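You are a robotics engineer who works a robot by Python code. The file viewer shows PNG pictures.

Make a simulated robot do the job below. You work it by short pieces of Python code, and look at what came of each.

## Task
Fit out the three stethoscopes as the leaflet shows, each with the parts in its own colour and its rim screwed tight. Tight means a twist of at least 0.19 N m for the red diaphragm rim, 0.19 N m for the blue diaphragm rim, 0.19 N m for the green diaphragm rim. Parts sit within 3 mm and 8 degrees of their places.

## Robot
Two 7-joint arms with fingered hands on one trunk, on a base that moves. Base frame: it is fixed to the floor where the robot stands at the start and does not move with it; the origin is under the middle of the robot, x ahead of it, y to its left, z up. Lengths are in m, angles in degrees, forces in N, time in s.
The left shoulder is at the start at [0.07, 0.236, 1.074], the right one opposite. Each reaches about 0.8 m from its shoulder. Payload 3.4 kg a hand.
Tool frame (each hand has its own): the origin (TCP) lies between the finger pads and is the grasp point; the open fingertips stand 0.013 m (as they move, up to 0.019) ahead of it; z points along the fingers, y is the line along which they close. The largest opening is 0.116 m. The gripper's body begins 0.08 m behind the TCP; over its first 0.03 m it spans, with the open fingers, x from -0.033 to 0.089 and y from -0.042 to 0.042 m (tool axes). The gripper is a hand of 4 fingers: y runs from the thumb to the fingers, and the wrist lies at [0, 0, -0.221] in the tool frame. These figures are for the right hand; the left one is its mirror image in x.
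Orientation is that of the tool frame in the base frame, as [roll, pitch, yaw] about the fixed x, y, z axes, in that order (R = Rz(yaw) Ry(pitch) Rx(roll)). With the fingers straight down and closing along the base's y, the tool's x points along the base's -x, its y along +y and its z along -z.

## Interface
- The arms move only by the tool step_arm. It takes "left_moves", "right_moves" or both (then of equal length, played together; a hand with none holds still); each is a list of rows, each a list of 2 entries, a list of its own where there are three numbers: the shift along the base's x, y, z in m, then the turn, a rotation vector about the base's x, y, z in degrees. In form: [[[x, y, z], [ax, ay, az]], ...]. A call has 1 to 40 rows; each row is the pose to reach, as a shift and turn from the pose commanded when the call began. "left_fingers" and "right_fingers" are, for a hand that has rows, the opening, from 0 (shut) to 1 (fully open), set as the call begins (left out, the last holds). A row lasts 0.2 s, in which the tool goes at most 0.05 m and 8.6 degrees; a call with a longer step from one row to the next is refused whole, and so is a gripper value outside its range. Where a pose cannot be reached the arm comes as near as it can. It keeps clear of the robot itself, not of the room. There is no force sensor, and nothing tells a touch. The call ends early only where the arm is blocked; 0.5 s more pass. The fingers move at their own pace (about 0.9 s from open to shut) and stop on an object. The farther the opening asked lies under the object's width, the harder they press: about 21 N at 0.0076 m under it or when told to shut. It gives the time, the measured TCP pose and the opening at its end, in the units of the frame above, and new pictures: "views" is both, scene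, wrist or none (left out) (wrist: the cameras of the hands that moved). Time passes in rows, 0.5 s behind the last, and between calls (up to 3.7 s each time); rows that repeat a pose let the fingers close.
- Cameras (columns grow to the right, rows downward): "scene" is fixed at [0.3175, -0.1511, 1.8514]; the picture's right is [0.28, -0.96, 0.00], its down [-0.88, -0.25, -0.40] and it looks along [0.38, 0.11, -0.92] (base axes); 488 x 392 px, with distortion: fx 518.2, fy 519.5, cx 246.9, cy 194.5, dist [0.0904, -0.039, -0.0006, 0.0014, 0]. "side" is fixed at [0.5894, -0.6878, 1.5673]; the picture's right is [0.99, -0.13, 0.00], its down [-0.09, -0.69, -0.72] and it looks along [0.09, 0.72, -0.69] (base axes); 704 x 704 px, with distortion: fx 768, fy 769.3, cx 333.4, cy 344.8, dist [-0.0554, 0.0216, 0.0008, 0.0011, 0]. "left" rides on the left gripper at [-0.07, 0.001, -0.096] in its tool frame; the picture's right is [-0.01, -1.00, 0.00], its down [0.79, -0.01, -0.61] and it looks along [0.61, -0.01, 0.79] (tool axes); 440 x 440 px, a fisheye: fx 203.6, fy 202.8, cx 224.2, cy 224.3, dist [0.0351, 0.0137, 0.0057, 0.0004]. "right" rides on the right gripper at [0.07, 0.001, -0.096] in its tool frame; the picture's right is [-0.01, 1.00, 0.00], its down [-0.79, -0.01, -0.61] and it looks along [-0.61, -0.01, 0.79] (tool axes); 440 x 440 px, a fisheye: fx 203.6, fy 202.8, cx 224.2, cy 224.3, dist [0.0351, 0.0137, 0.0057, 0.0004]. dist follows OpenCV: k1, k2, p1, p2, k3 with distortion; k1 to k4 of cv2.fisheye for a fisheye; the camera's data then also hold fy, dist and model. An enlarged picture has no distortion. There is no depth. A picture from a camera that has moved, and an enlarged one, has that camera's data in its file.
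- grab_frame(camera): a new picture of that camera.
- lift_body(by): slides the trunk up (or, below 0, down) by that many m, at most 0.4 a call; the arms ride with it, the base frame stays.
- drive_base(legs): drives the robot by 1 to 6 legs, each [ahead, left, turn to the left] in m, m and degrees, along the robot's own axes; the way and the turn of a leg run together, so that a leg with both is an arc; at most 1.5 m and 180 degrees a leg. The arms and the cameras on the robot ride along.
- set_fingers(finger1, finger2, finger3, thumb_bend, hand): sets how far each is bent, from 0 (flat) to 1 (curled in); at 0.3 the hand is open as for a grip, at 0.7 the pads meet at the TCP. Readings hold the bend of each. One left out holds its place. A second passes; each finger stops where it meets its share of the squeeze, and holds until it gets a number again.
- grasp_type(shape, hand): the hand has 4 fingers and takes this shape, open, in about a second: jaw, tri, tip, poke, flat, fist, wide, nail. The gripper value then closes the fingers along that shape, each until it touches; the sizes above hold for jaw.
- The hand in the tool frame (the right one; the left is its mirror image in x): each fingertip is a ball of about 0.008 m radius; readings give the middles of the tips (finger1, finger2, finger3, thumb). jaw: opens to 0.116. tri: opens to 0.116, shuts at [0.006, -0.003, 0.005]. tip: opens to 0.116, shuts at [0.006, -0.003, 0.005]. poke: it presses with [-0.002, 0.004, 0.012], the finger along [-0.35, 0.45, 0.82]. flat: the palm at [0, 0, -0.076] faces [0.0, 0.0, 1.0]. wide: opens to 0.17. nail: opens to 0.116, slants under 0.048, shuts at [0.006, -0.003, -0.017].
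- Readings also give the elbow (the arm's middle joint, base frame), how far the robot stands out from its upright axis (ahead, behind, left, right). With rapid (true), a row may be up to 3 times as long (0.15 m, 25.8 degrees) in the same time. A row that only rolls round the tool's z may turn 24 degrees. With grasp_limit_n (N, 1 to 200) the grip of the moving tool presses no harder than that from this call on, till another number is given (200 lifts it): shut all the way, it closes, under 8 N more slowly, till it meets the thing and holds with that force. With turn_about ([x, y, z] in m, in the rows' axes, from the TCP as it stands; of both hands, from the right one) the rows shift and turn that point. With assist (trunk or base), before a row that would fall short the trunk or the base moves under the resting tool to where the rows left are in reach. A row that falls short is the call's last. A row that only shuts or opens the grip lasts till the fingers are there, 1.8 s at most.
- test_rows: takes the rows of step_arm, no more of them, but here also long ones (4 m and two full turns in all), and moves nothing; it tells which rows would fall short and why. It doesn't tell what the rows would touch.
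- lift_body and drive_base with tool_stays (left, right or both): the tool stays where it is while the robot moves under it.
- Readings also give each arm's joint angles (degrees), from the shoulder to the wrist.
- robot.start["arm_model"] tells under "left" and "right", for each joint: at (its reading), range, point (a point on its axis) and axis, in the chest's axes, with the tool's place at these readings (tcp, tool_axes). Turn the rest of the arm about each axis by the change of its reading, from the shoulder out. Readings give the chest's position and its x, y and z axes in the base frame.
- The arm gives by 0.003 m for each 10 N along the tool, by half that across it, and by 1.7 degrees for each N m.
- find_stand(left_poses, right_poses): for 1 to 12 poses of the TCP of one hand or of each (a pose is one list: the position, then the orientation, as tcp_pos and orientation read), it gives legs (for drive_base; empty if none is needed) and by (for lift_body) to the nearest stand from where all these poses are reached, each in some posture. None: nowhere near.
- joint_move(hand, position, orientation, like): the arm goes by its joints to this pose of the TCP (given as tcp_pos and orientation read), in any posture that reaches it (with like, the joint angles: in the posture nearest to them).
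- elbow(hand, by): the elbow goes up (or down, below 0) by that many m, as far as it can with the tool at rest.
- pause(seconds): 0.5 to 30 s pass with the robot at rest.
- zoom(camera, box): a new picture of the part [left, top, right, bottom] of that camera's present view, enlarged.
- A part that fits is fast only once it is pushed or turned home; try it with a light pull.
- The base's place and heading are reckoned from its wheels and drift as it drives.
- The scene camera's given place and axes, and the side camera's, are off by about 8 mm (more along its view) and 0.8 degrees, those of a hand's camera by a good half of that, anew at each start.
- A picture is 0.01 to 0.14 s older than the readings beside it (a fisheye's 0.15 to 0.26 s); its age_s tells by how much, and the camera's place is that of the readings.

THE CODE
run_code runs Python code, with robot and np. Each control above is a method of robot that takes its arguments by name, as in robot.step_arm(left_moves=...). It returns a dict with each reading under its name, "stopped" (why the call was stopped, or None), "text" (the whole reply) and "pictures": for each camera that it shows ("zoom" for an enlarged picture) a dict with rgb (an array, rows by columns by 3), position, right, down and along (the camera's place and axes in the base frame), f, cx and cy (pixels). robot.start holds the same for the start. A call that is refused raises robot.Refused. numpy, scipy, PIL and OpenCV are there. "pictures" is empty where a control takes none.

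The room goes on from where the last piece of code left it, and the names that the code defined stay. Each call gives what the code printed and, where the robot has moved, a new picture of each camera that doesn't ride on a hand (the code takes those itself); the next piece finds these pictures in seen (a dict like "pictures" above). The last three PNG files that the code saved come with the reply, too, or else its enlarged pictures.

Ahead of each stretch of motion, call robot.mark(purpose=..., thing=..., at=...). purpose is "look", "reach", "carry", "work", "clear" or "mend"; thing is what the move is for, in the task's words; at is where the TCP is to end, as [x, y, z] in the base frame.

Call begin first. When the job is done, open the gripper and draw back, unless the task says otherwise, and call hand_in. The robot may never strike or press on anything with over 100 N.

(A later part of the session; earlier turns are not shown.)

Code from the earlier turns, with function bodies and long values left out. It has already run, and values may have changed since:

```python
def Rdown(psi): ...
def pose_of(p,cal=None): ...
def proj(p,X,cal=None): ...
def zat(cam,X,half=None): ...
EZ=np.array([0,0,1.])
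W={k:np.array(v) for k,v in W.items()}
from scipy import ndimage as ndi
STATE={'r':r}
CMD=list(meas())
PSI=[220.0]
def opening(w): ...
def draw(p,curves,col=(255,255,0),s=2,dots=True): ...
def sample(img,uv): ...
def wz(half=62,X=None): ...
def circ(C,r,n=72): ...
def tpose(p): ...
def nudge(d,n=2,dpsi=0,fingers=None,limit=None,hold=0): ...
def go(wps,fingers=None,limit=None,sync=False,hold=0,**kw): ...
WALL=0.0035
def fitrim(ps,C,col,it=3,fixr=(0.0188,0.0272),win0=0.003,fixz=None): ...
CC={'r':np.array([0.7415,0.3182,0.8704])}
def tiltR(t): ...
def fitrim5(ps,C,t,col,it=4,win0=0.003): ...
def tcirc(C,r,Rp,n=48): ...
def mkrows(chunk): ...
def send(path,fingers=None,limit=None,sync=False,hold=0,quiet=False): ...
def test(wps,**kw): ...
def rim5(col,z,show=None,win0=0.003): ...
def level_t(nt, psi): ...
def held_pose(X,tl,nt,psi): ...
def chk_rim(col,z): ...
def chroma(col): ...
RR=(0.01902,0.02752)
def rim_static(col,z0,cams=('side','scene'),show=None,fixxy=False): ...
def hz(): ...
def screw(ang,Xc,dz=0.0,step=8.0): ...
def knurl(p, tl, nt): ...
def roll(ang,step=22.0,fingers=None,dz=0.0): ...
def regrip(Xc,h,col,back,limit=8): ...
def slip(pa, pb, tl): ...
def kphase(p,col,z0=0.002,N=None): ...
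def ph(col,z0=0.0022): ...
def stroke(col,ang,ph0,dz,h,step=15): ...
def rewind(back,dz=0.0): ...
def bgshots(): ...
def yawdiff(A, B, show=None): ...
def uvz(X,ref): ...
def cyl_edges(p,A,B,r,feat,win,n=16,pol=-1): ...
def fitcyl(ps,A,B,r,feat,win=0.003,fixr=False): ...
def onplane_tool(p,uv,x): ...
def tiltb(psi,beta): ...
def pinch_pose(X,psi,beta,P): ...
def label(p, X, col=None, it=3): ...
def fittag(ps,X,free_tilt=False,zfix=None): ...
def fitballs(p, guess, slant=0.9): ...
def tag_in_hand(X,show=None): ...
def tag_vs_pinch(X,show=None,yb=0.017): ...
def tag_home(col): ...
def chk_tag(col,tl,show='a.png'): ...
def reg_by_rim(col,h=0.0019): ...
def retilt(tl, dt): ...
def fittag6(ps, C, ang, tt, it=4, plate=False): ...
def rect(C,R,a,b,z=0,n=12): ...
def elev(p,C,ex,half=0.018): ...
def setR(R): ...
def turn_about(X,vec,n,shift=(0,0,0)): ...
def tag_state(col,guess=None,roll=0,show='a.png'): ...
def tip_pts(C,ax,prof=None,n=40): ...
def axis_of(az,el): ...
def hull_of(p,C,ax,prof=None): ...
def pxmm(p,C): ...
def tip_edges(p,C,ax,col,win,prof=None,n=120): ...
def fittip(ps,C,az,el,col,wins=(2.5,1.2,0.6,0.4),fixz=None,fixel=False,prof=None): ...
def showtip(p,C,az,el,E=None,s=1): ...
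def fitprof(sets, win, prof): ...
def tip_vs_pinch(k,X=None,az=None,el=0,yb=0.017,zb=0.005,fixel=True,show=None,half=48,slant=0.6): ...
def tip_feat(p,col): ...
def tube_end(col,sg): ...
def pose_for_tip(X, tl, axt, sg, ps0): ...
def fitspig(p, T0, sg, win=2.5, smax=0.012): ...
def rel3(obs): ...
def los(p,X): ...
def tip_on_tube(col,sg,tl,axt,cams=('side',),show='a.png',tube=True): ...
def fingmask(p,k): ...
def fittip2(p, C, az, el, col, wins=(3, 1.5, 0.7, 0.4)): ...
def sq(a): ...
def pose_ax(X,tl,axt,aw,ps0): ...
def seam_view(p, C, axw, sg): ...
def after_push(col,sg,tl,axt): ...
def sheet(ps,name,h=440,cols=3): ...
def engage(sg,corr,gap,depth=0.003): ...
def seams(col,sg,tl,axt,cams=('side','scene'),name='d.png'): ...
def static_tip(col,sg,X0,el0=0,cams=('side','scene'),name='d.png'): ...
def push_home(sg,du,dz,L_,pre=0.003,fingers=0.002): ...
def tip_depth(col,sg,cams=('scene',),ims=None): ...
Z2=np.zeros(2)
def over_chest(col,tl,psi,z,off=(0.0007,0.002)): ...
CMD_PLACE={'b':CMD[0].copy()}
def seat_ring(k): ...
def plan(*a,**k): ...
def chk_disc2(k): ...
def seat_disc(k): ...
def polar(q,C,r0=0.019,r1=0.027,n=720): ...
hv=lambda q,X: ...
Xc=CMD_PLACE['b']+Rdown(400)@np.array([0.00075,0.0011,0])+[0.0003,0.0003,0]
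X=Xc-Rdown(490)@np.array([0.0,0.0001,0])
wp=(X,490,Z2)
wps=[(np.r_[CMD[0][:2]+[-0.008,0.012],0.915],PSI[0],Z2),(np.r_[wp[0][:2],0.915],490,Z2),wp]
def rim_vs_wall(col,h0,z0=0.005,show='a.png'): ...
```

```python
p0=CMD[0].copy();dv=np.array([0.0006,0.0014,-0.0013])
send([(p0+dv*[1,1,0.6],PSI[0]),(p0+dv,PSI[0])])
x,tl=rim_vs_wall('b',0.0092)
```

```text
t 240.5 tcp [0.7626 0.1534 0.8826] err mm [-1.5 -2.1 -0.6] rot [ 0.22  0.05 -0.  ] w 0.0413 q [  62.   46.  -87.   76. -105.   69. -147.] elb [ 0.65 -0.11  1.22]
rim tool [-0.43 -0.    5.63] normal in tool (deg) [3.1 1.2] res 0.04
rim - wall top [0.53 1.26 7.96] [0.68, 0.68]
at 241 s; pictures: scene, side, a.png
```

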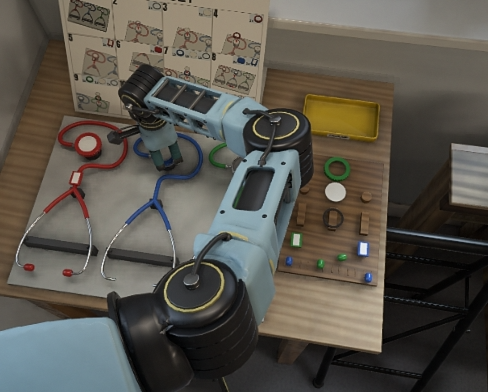

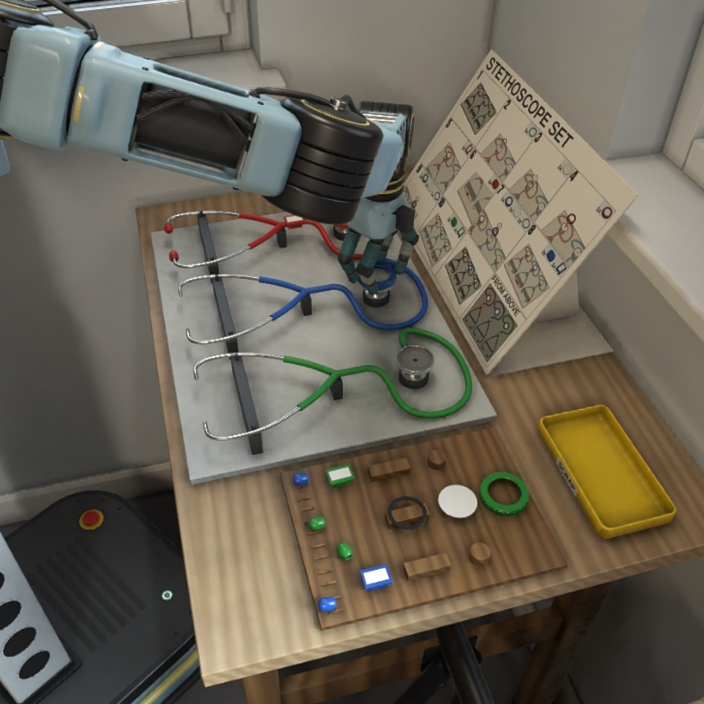

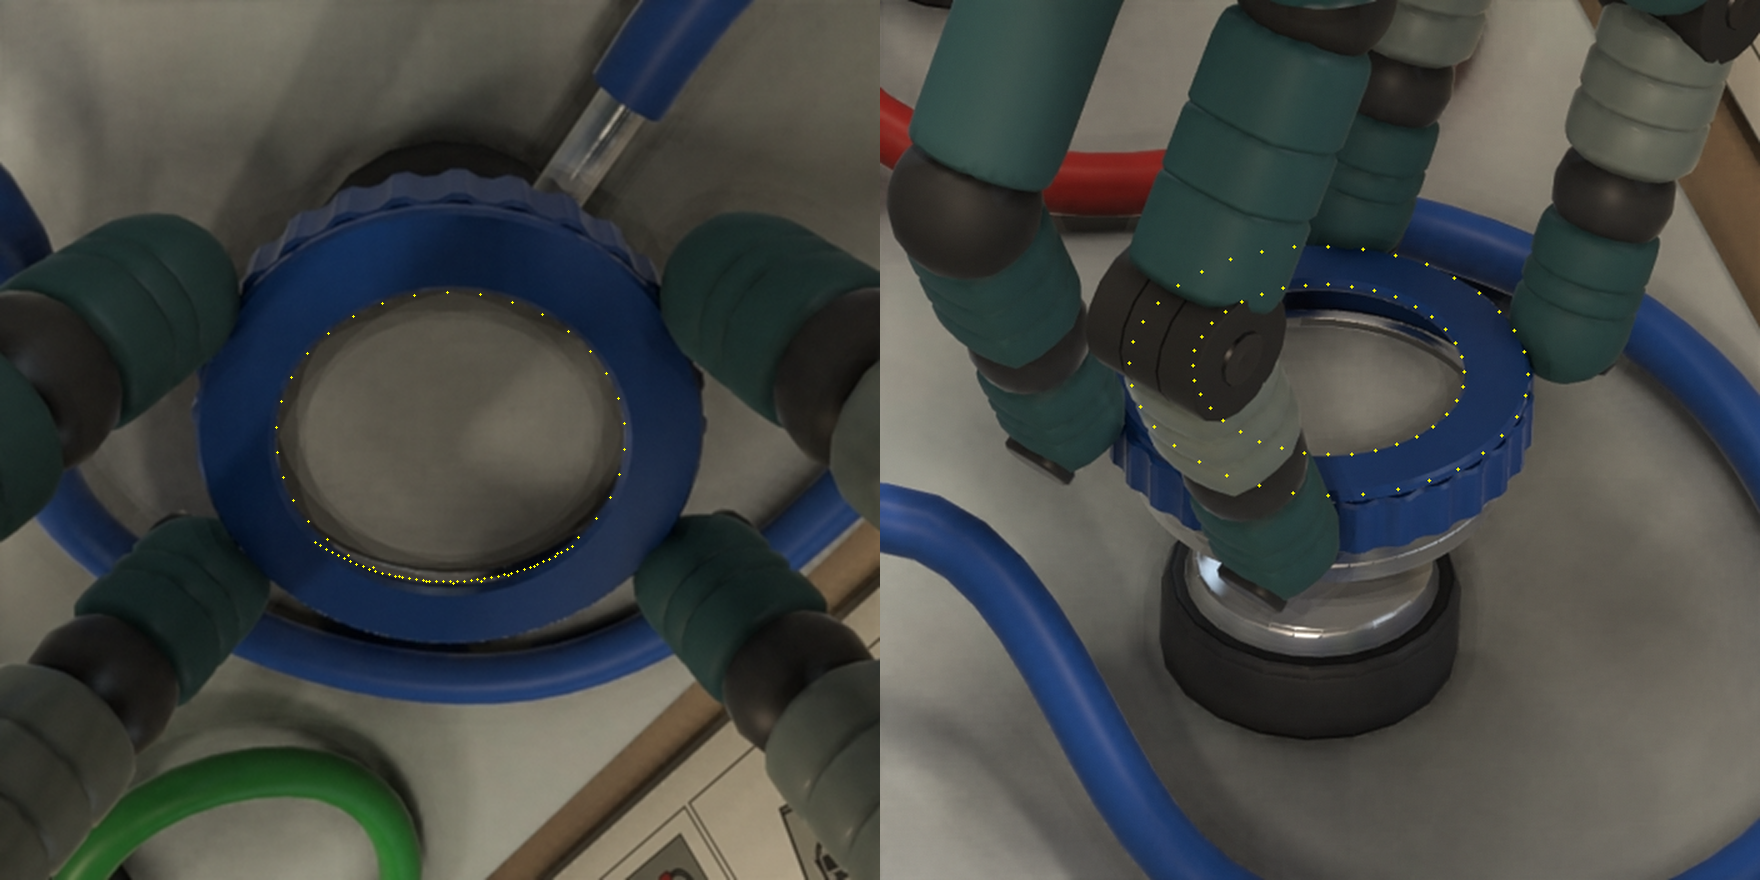

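```python
p0=CMD[0].copy();dv=np.array([-0.0001,-0.0008,-0.002])
send([(p0+dv*[1,1,0.1],PSI[0]),(p0+dv*[1,1,0.6],PSI[0]),(p0+dv,PSI[0])])
def rim_tilt(col,h0,z0=0.005):
    p,C2,tl,nt=rim5(col,z0);k=col+'ch';ps=zat('side',W[k],40)
    xs,e=fitrim([ps],W[k]+[0,0,WALL+h0],col,fixr=RR,fixz=W[k][2]+WALL+h0,win0=0.004);o=pose_of(ps)[0];v=W[k]-o;h_=v[:2]/np.linalg.norm(v[:2]);sl=np.linalg.norm(v[:2])/-v[2];dd=xs[:2]-W[k][:2]+[0,0.0002]
    nw=tpose(p)[1]@nt
    print('side, if centred: h=%.2f lateral %.2f'%((h0+dd@h_/sl)*1000,dd@[h_[1],-h_[0]]*1000),'| by reading h=%.1f'%((C2[2]-W[k][2]-WALL)*1000),'world normal',np.degrees(nw[:2]).round(1))
    sheet([p,draw(ps,[circ(xs[:3],r_,36) for r_ in RR],s=1)],'a.png',880,2);return tl,nt
tl,nt=rim_tilt('b',0.007)
```

```text
t 241.4 tcp [0.762  0.1535 0.8817] err mm [-2.  -1.2  0.5] rot [ 0.22  0.05 -0.  ] w 0.041 q [  62.   46.  -87.   76. -105.   69. -147.] elb [ 0.65 -0.11  1.22]
rim tool [-0.24 -0.07  5.9 ] normal in tool (deg) [3.6 2.8] res 0.04
side, if centred: h=7.33 lateral -0.22 | by reading h=6.9 world normal [-0.   4.4]
at 241 s; pictures: scene, side, a.png
```

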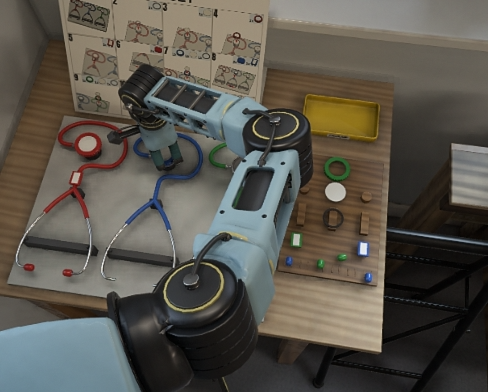

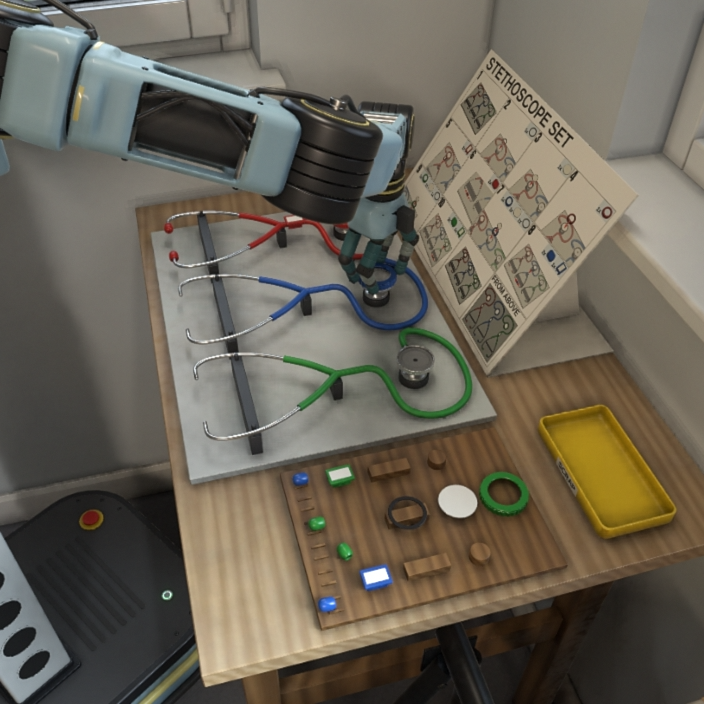

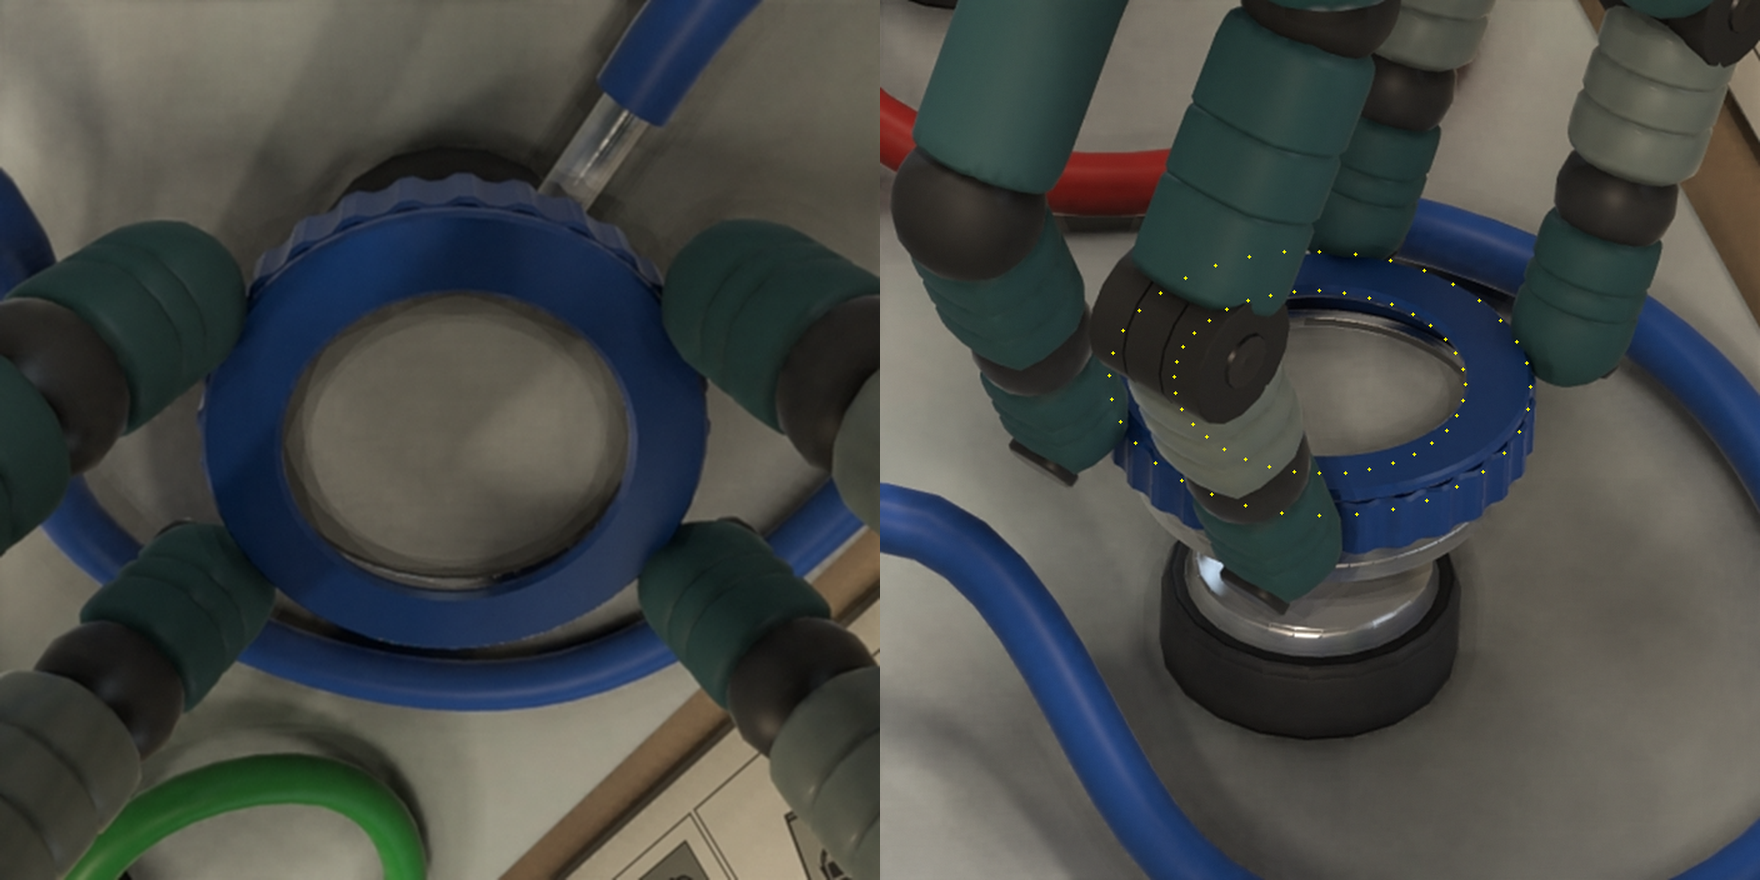

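```python
p0=CMD[0].copy()
send([(p0+[0,-0.0006,0.0006],PSI[0]),(p0+[0,-0.0013,0.0004],PSI[0]),(p0+[0,-0.0013,-0.0008],PSI[0])])
tl,nt=rim_tilt('b',0.007,0.006)
```

```text
t 242.4 tcp [0.7619 0.1519 0.8809] err mm [-2.1 -1.5  0.5] rot [ 0.28 -0.02 -0.  ] w 0.0408 q [  62.   46.  -87.   76. -106.   68. -147.] elb [ 0.65 -0.11  1.22]
rim tool [-0.45  0.16  6.31] normal in tool (deg) [5.  4.1] res 0.04
side, if centred: h=7.41 lateral 0.81 | by reading h=4.7 world normal [0.1 6.2]
at 242 s; pictures: scene, side, a.png
```

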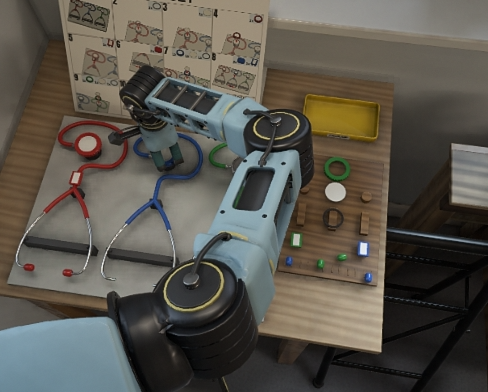

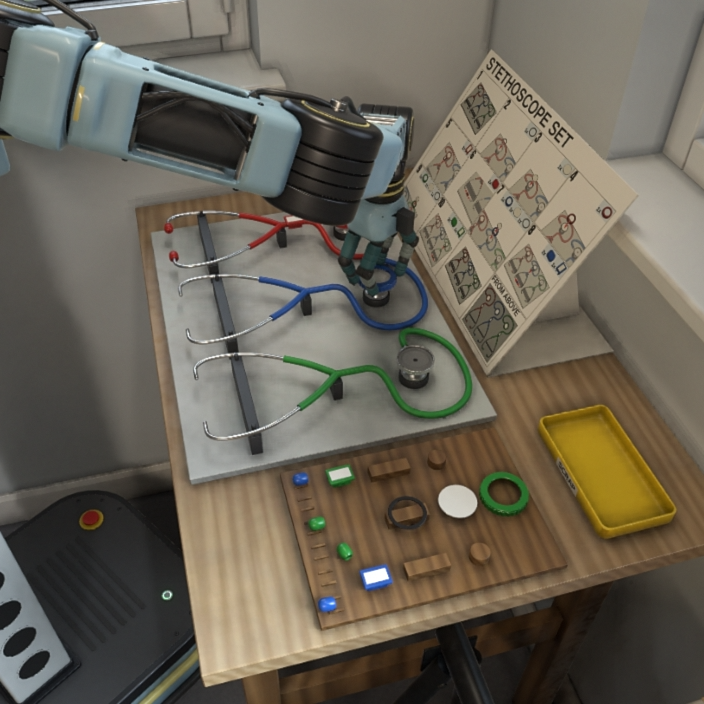

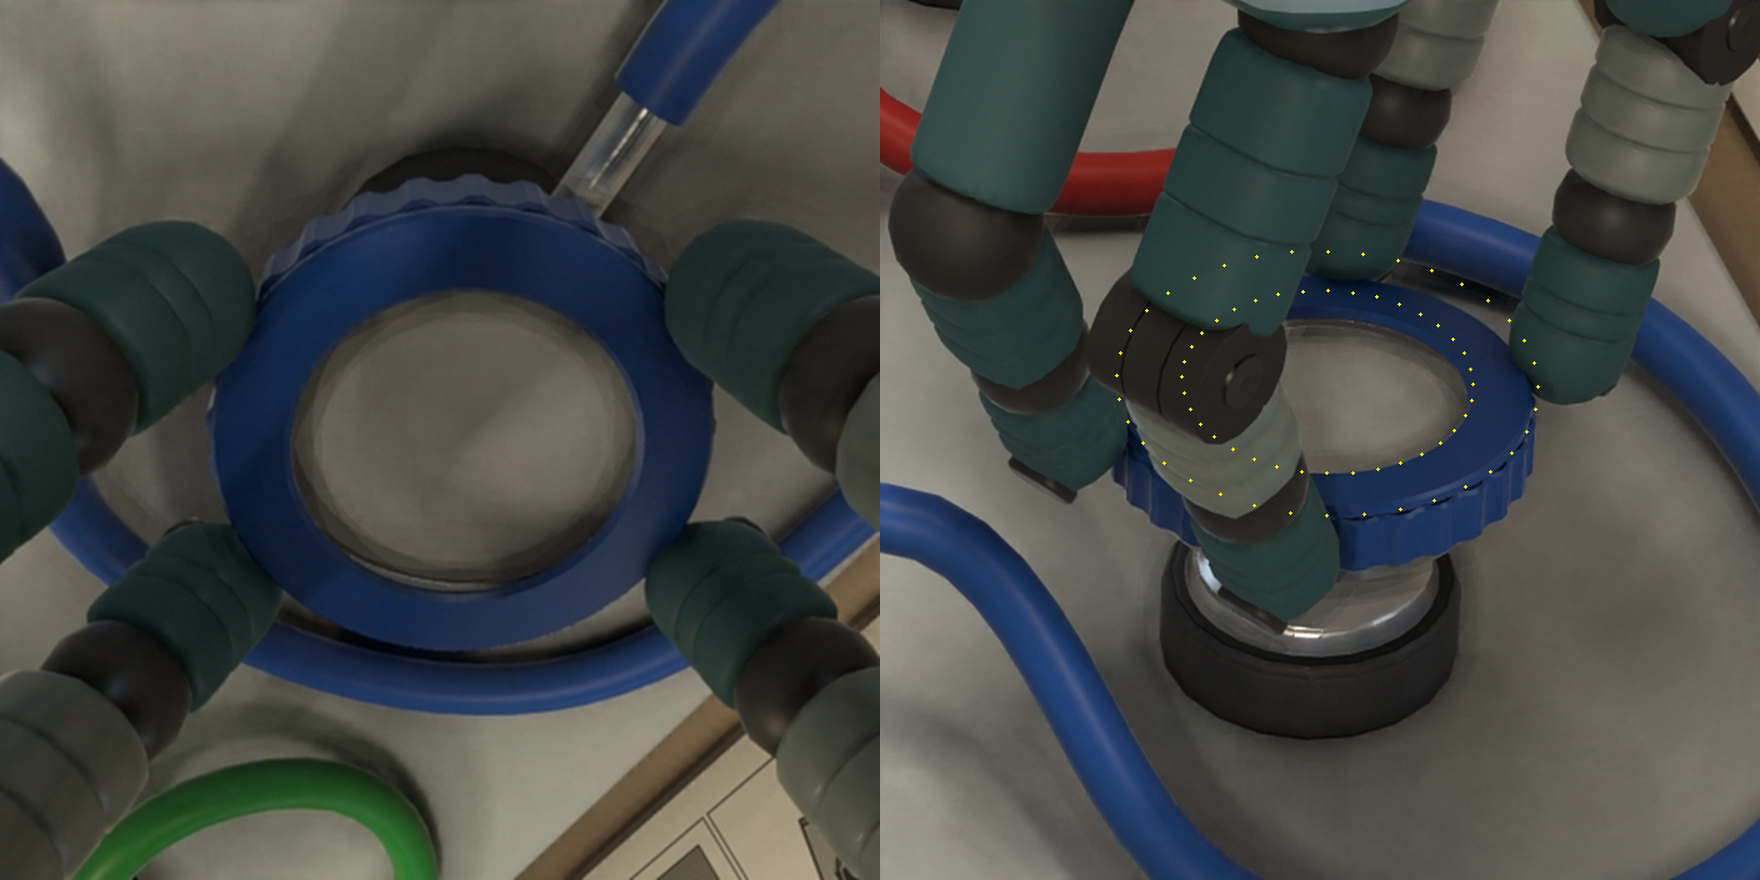

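```python
def rim_pose(col,h0,t0=(0,0),cams=('side','scene'),show='a.png'):
    k=col+'ch';qs=[zat(c,W[k],{'side':36,'scene':26}[c]) for c in cams];Cw=W[k]+[0,-0.0002,WALL]
    C5,t5,e=fitrim5(qs,Cw+EZ*h0,np.array(t0,float),col,it=5,win0=0.003);print('rim - wall top',((C5-Cw)*1000).round(2),'tilt (about x,y)',t5.round(1),'res %.2f'%e)
    if show: sheet([draw(q,[tcirc(C5,r_,tiltR(t5)) for r_ in RR],s=2) for q in qs]+[wz(72)],show,660,3)
    return C5,t5
C5,t5=rim_pose('b',0.0055,(-6,0))
```

```text
rim - wall top [0.03 0.16 5.58] tilt (about x,y) [-4.9  1.2] res 0.06
at 242 s; pictures: a.png
```

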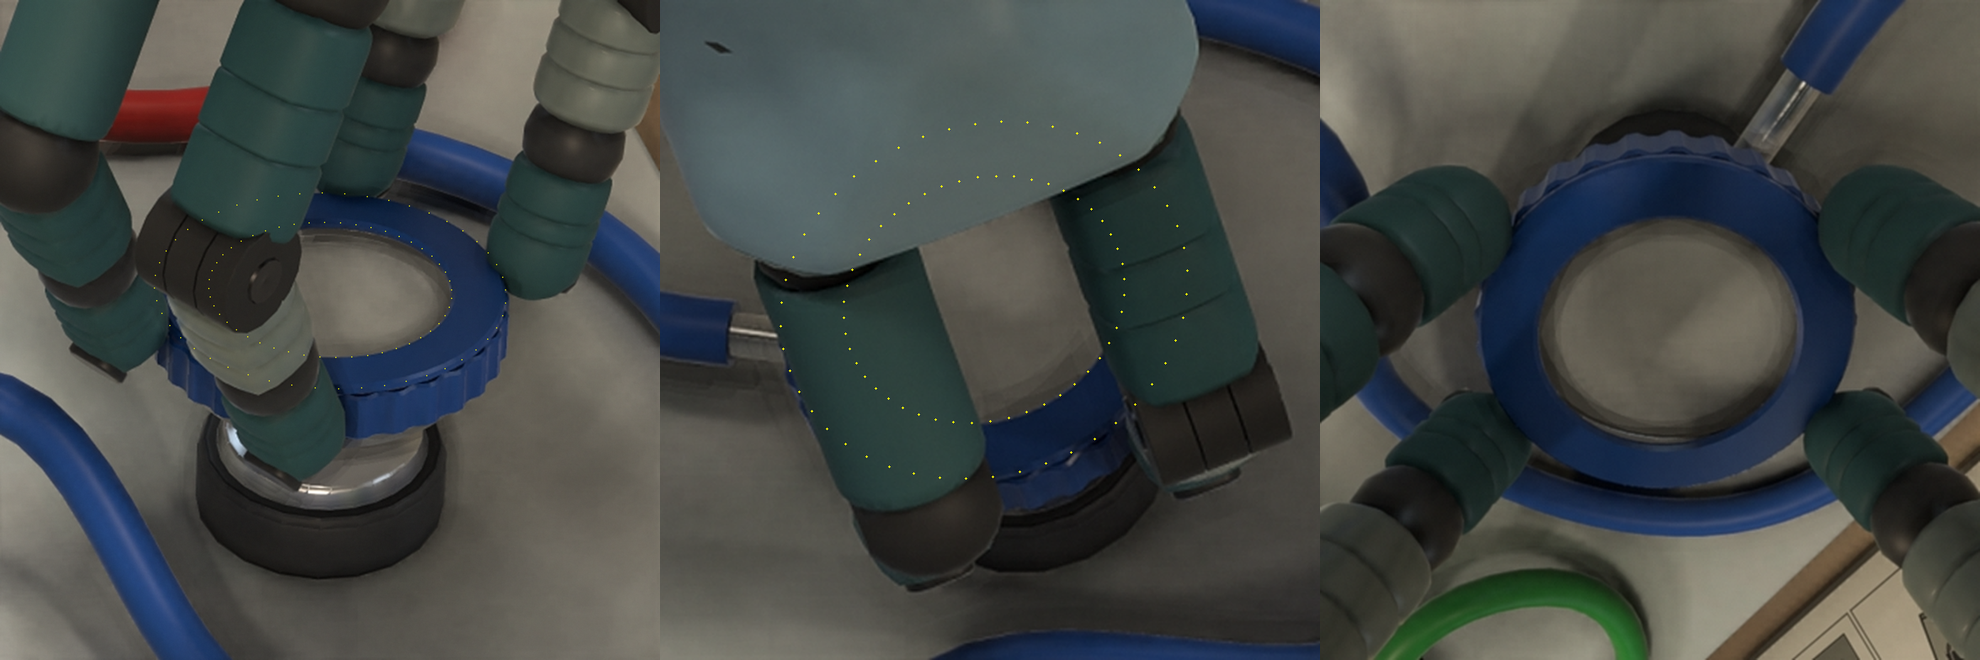

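```python
nudge([0,0,-0.005],3)
C5,t5=rim_pose('b',0.004,(-1,0));p,C2,tl,nt=rim5('b',0.003)
```

```text
t 243.2 tcp [0.7628 0.153  0.8777] err mm [-1.2 -0.4  2.3] rot [ 0.42 -0.04 -0.  ] w 0.0412 q [  62.   46.  -87.   76. -105.   68. -148.] elb [ 0.65 -0.11  1.22]
rim - wall top [-0.16 -0.3   4.09] tilt (about x,y) [0.1 0.6] res 0.05
rim tool [-0.65 -0.37  5.58] normal in tool (deg) [1.1 0.3] res 0.04
at 243 s; pictures: scene, side, a.png
```

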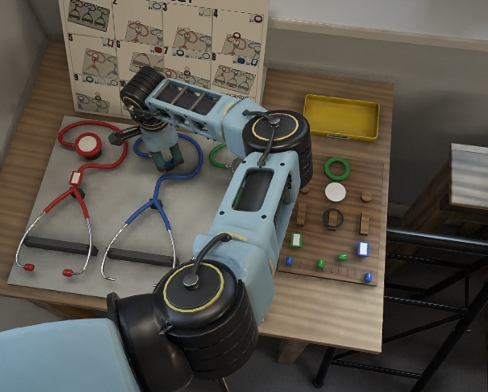

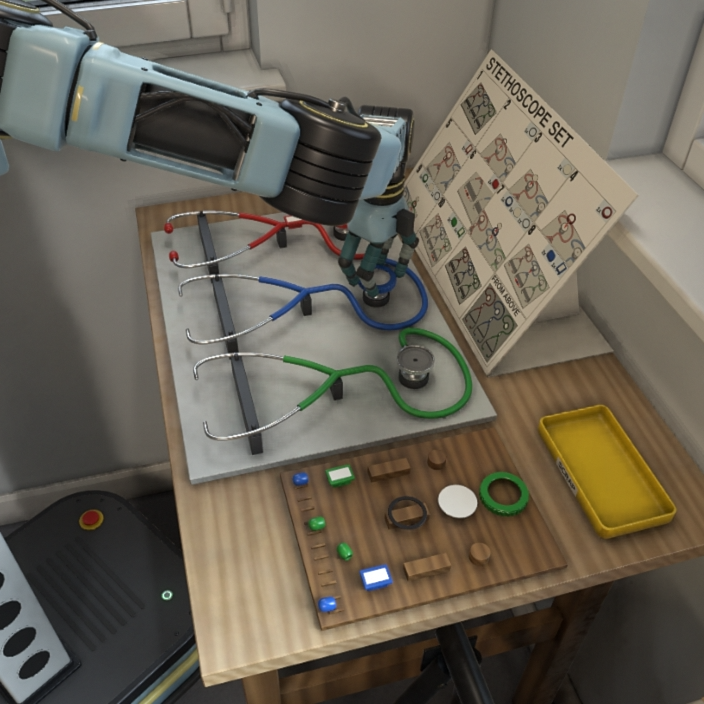

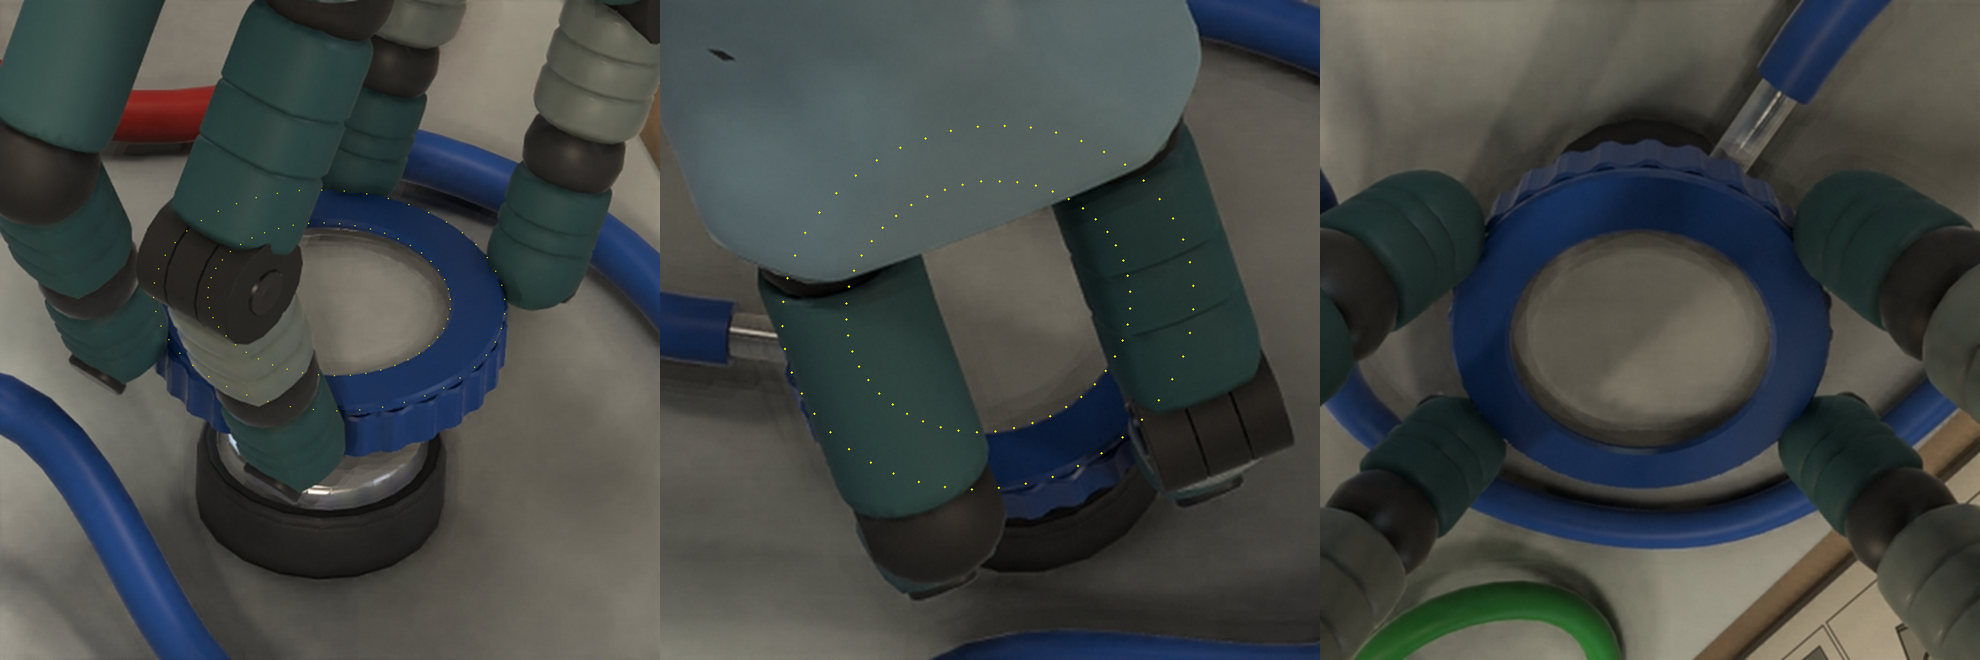

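```python
import inspect
print(STATE['r']['text'])
C5,t5=rim_pose('b',0.0041)
p,C2,tl,nt=rim5('b',0.0055)
```

```text
time_s: 243.2
left_tcp_pos: [0.4594, 0.341, 1.687]
left_orientation: [-179.8, 70.0, -139.8]
left_gripper_width: 0.1158
left_shape: jaw
left_bend: [0.3, 0.3, 0.3, 0.3]
left_fingertips: [[-0.0185, 0.0663, 0.0047], [0.0189, 0.0659, 0.0049], [0.0194, -0.0657, 0.0055], [-0.0191, -0.0658, 0.005]]
left_joint angles: [160.4, 17.0, -82.9, 73.4, -91.7, 97.1, -33.5]
left_elbow: [0.1245, 0.3678, 1.5743]
right_tcp_pos: [0.7628, 0.153, 0.8777]
right_orientation: [179.7, -0.3, 130.0]
right_gripper_width: 0.0412
right_shape: jaw
right_bend: [0.56, 0.56, 0.55, 0.56]
right_fingertips: [[0.019, 0.0282, 0.0045], [-0.019, 0.0288, 0.0052], [-0.0191, -0.03, 0.0048], [0.0195, -0.0294, 0.0046]]
right_joint angles: [61.6, 45.9, -87.1, 75.6, -105.4, 67.9, -147.8]
right_elbow: [0.6485, -0.1062, 1.2196]
right joints allow a turn about the tool's z of: [340.0, -20.0]
trunk travel left (down, up): [-0.826, 0.114]
robot x, y, heading: [0.1866, 0.0448, 39.7]
stands out: [0.572, 0.263, 0.356, 0.477]
chest position: [0.1892, 0.0449, 1.3174]
chest axes: [[0.7667, 0.642, -0.0011], [-0.642, 0.7667, 0.0004], [0.0011, 0.0004, 1.0]]
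rim - wall top [-0.17 -0.3   4.11] tilt (about x,y) [0.  0.6] res 0.05
rim tool [-0.66 -0.35  5.61] normal in tool (deg) [1.1 0.3] res 0.04
at 243 s; pictures: a.png
```

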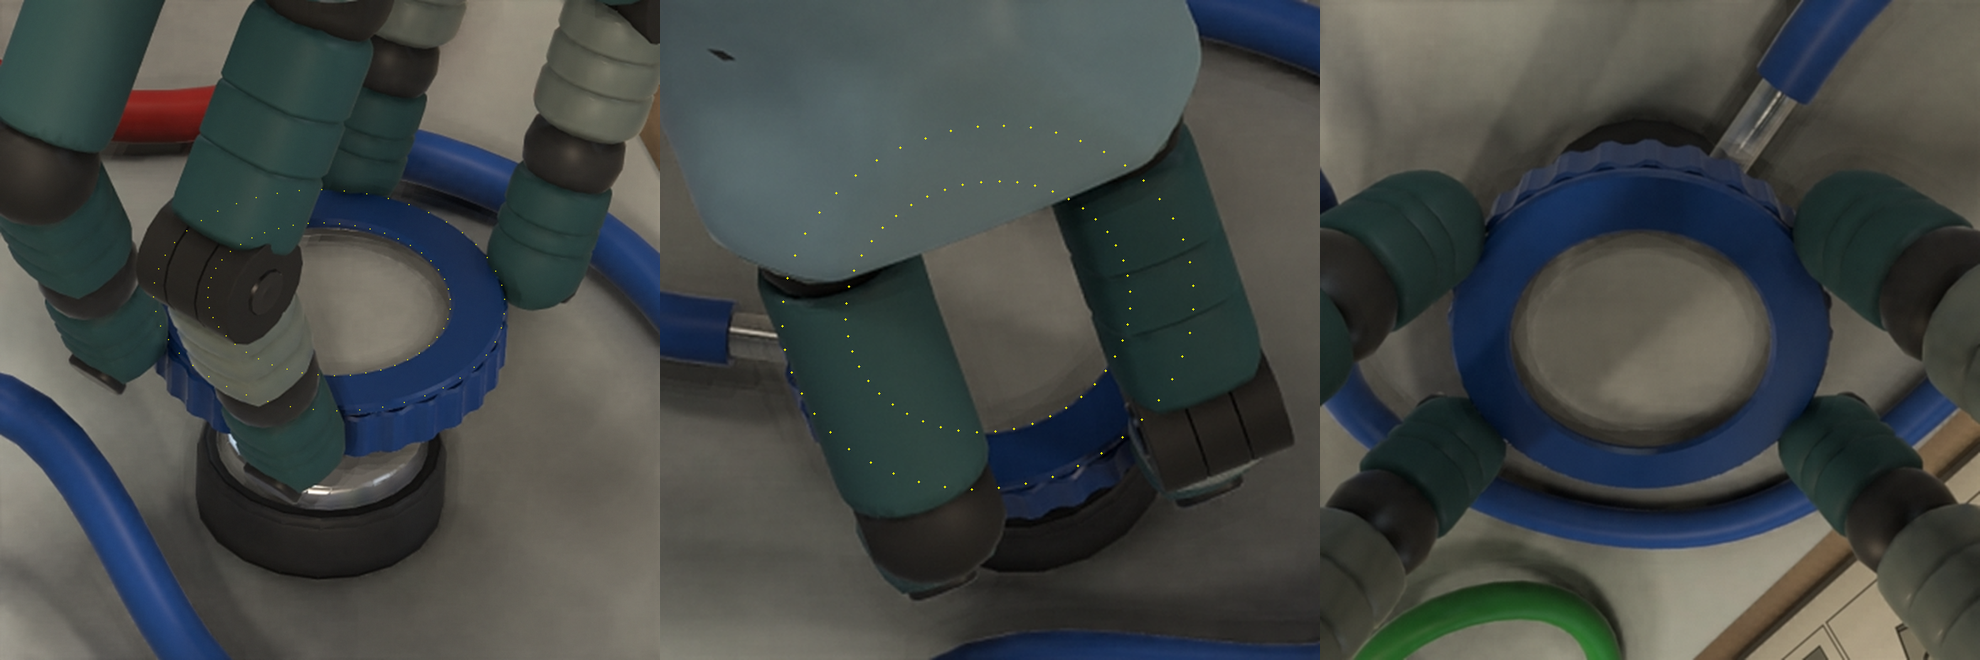

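```python
CC['b']=np.array([0.7638,0.1532,0.8704])
robot.mark(purpose='work',thing='blue diaphragm rim',at=[0.7636,0.1532,0.8756])
f0,tl0,K0=ph('b',0.0055);print(f0,tl0)
ang=-100;n=8;s=np.r_[0.5,np.ones(n-2),0.5];s=np.cumsum(s)/s.sum()
r=send([(CMD[0],PSI[0]+ang*f,np.zeros(2)) for f in s],fingers=0,limit=4)
f1,tl1,K1=ph('b',0.0055);print(f1,tl1,(f1-f0+6)%12-6)
C5,t5=rim_pose('b',0.0039)
print(np.array(r['right_fingertips'])*1000)
```

```text
3.63 [-0.0006 -0.0003  0.0055]
t 245.2 tcp [0.7623 0.1526 0.8771] err mm [-1.7 -0.8  1.7] rot [-0.  -0.  -0.1] w 0.0412 q [  57.   45.  -80.   75. -109.   71.  -49.] elb [ 0.64 -0.11  1.2 ]
2.8 [-0.0009  0.0002  0.0046] -0.8300000000000001
rim - wall top [-0.33 -0.22  3.8 ] tilt (about x,y) [-0.4 -0.3] res 0.08
[[ 19.5  28.1   4.1]
 [-19.4  28.9   3.8]
 [-18.6 -29.4   4.6]
 [ 18.9 -28.4   4.6]]
at 245 s; pictures: scene, side, a.png
```

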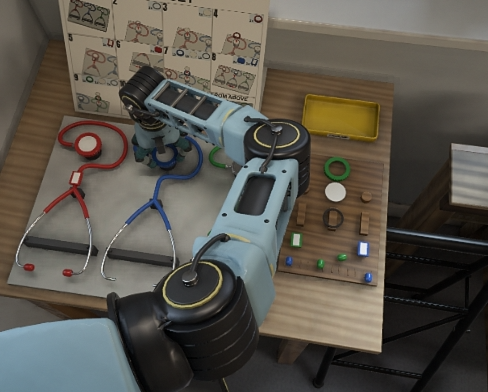

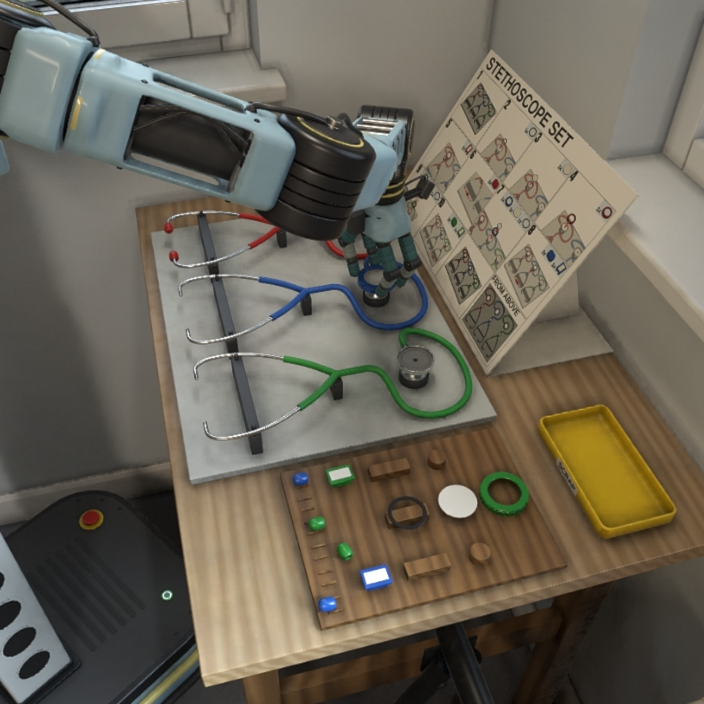

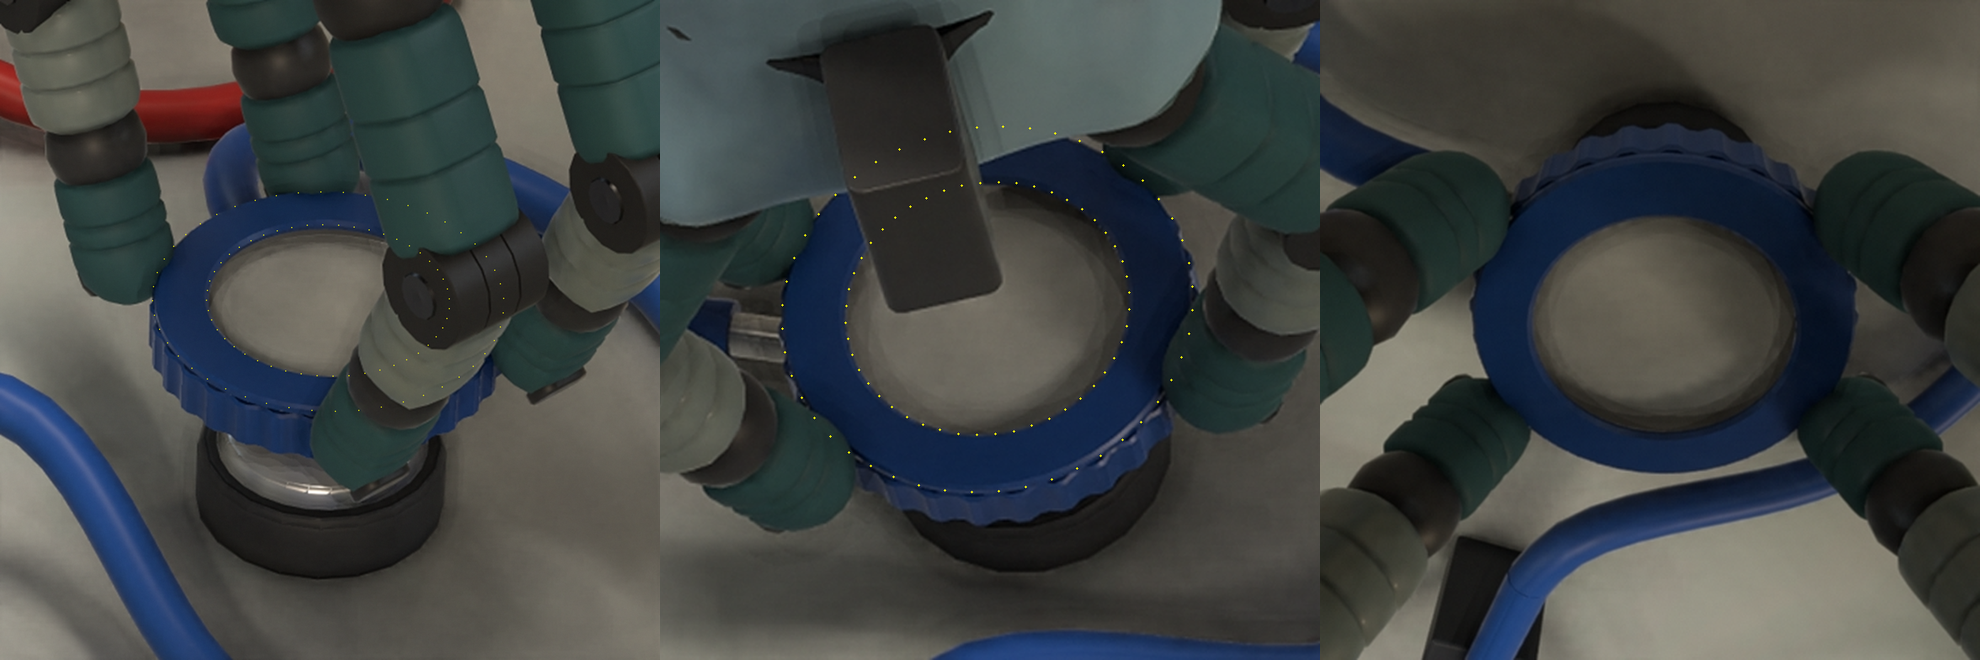

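```python
r=roll(-200,step=18,dz=-0.0003)
f2,tl2,K2=ph('b',0.0042);print(f2,tl2,(f2-f1+6)%12-6)
C5,t5=rim_pose('b',0.0033)
print(np.array(r['right_fingertips'])*1000, r['right_joint angles'])
```

```text
t 248.4 tcp [0.7614 0.1518 0.8755] err mm [-2.6 -1.6  0.4] rot [ 0.16  0.23 -0.1 ] w 0.0412 q [  45.   42.  -61.   75. -120.   78.  147.] elb [ 0.62 -0.11  1.17]
2.76 [-0.0005 -0.0001  0.0048] -0.040000000000000036
rim - wall top [-0.1  -0.05  2.78] tilt (about x,y) [-0.2 -0.4] res 0.05
[[ 19.5  28.1   4.1]
 [-19.   27.    4.2]
 [-18.6 -29.4   4.6]
 [ 18.9 -28.4   4.6]] [44.8, 42.0, -60.6, 74.8, -119.8, 78.1, 147.3]
at 248 s; pictures: scene, side, a.png
```

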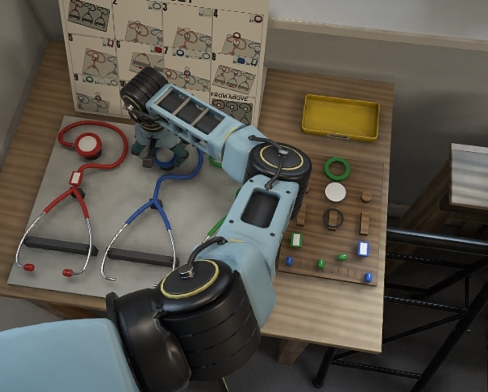

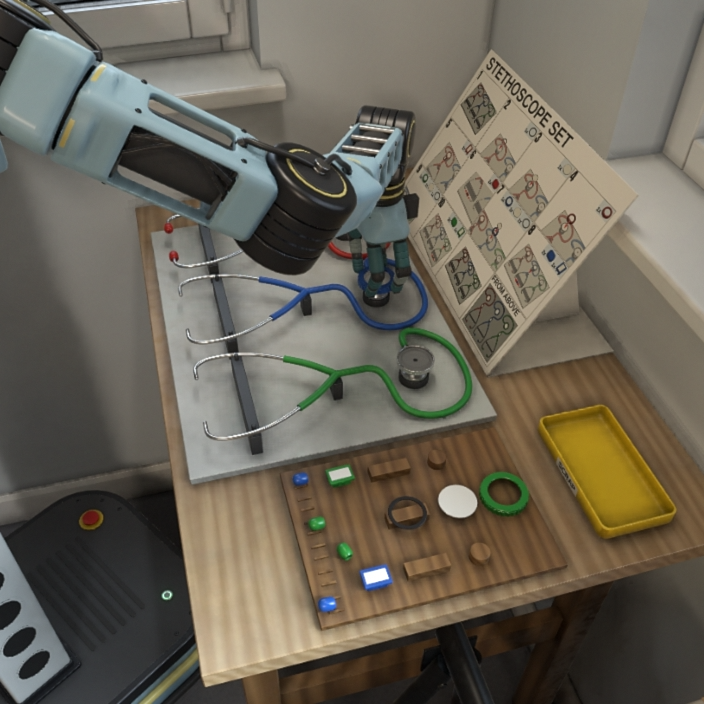

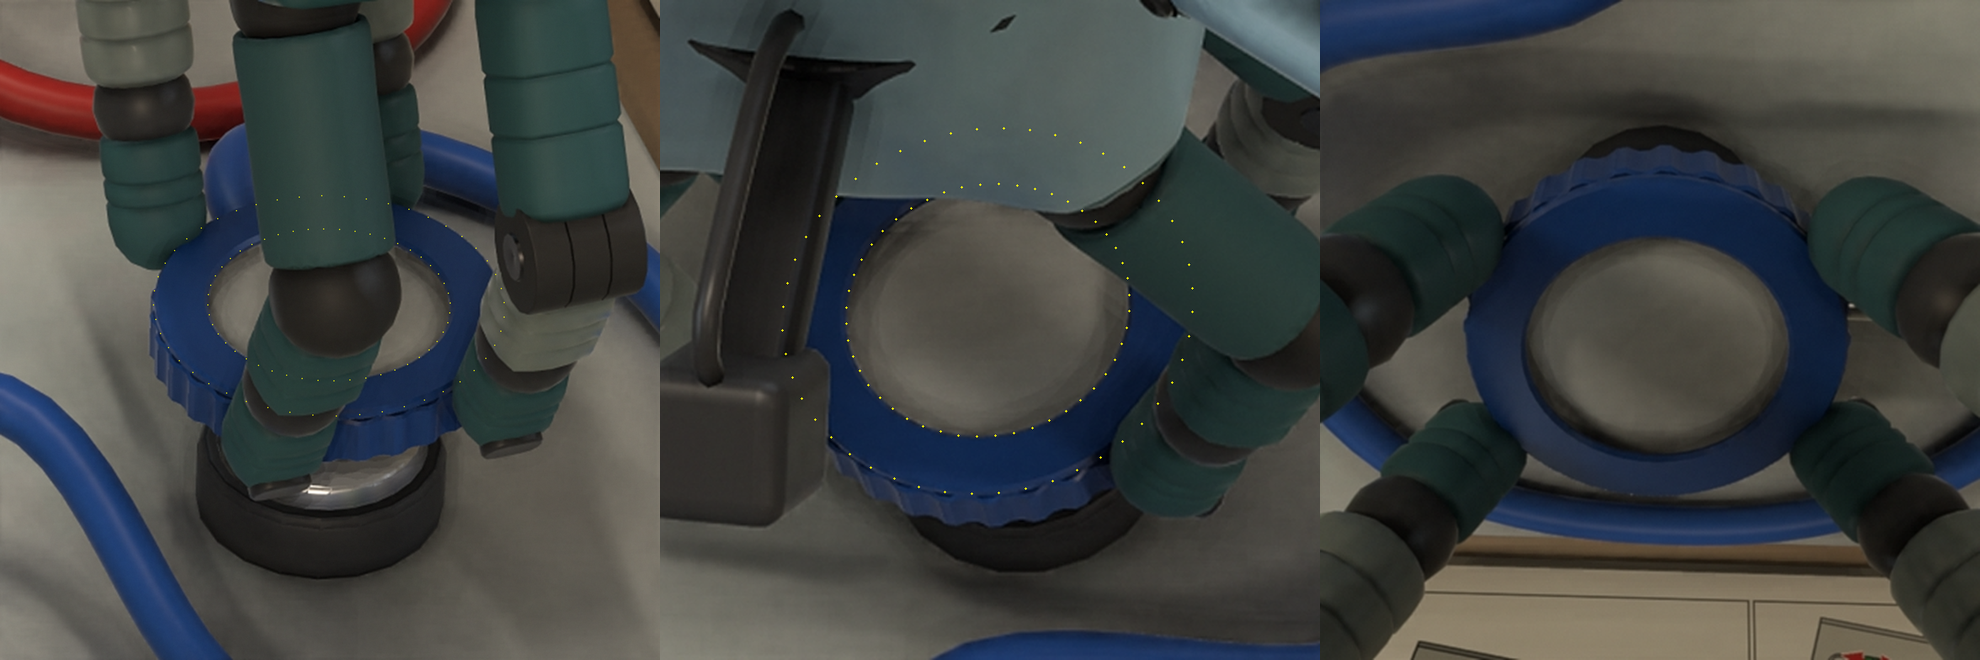

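```python
z=0.8745
path=[(np.array([0.764,0.1534,z+0.0003]),PSI[0],np.zeros(2)),(np.array([0.764,0.1534,z]),PSI[0],np.zeros(2))]
n=15;s=np.r_[0.5,np.ones(n-2),0.5];s=np.cumsum(s)/s.sum()
path+=[(np.array([0.764,0.1534,z]),PSI[0]+298*f,np.zeros(2)) for f in s]
r=send(path,fingers=opening(0.056))
p,C2,tl,nt=rim5('b',0.0025,None,0.002)
C5,t5=rim_pose('b',0.0028)
```

```text
t 253.0 tcp [0.7646 0.1526 0.8733] err mm [ 0.6 -0.8 -1.2] rot [ 0.18 -0.24 -0.  ] w 0.0555 q [  60.   45.  -86.   75. -106.   68. -146.] elb [ 0.65 -0.11  1.22]
rim tool [ 0.77 -1.12  1.32] normal in tool (deg) [0.6 0.4] res 0.00
rim - wall top [-0.16 -0.28  3.27] tilt (about x,y) [0.1 0.6] res 0.05
at 253 s; pictures: scene, side, a.png
```

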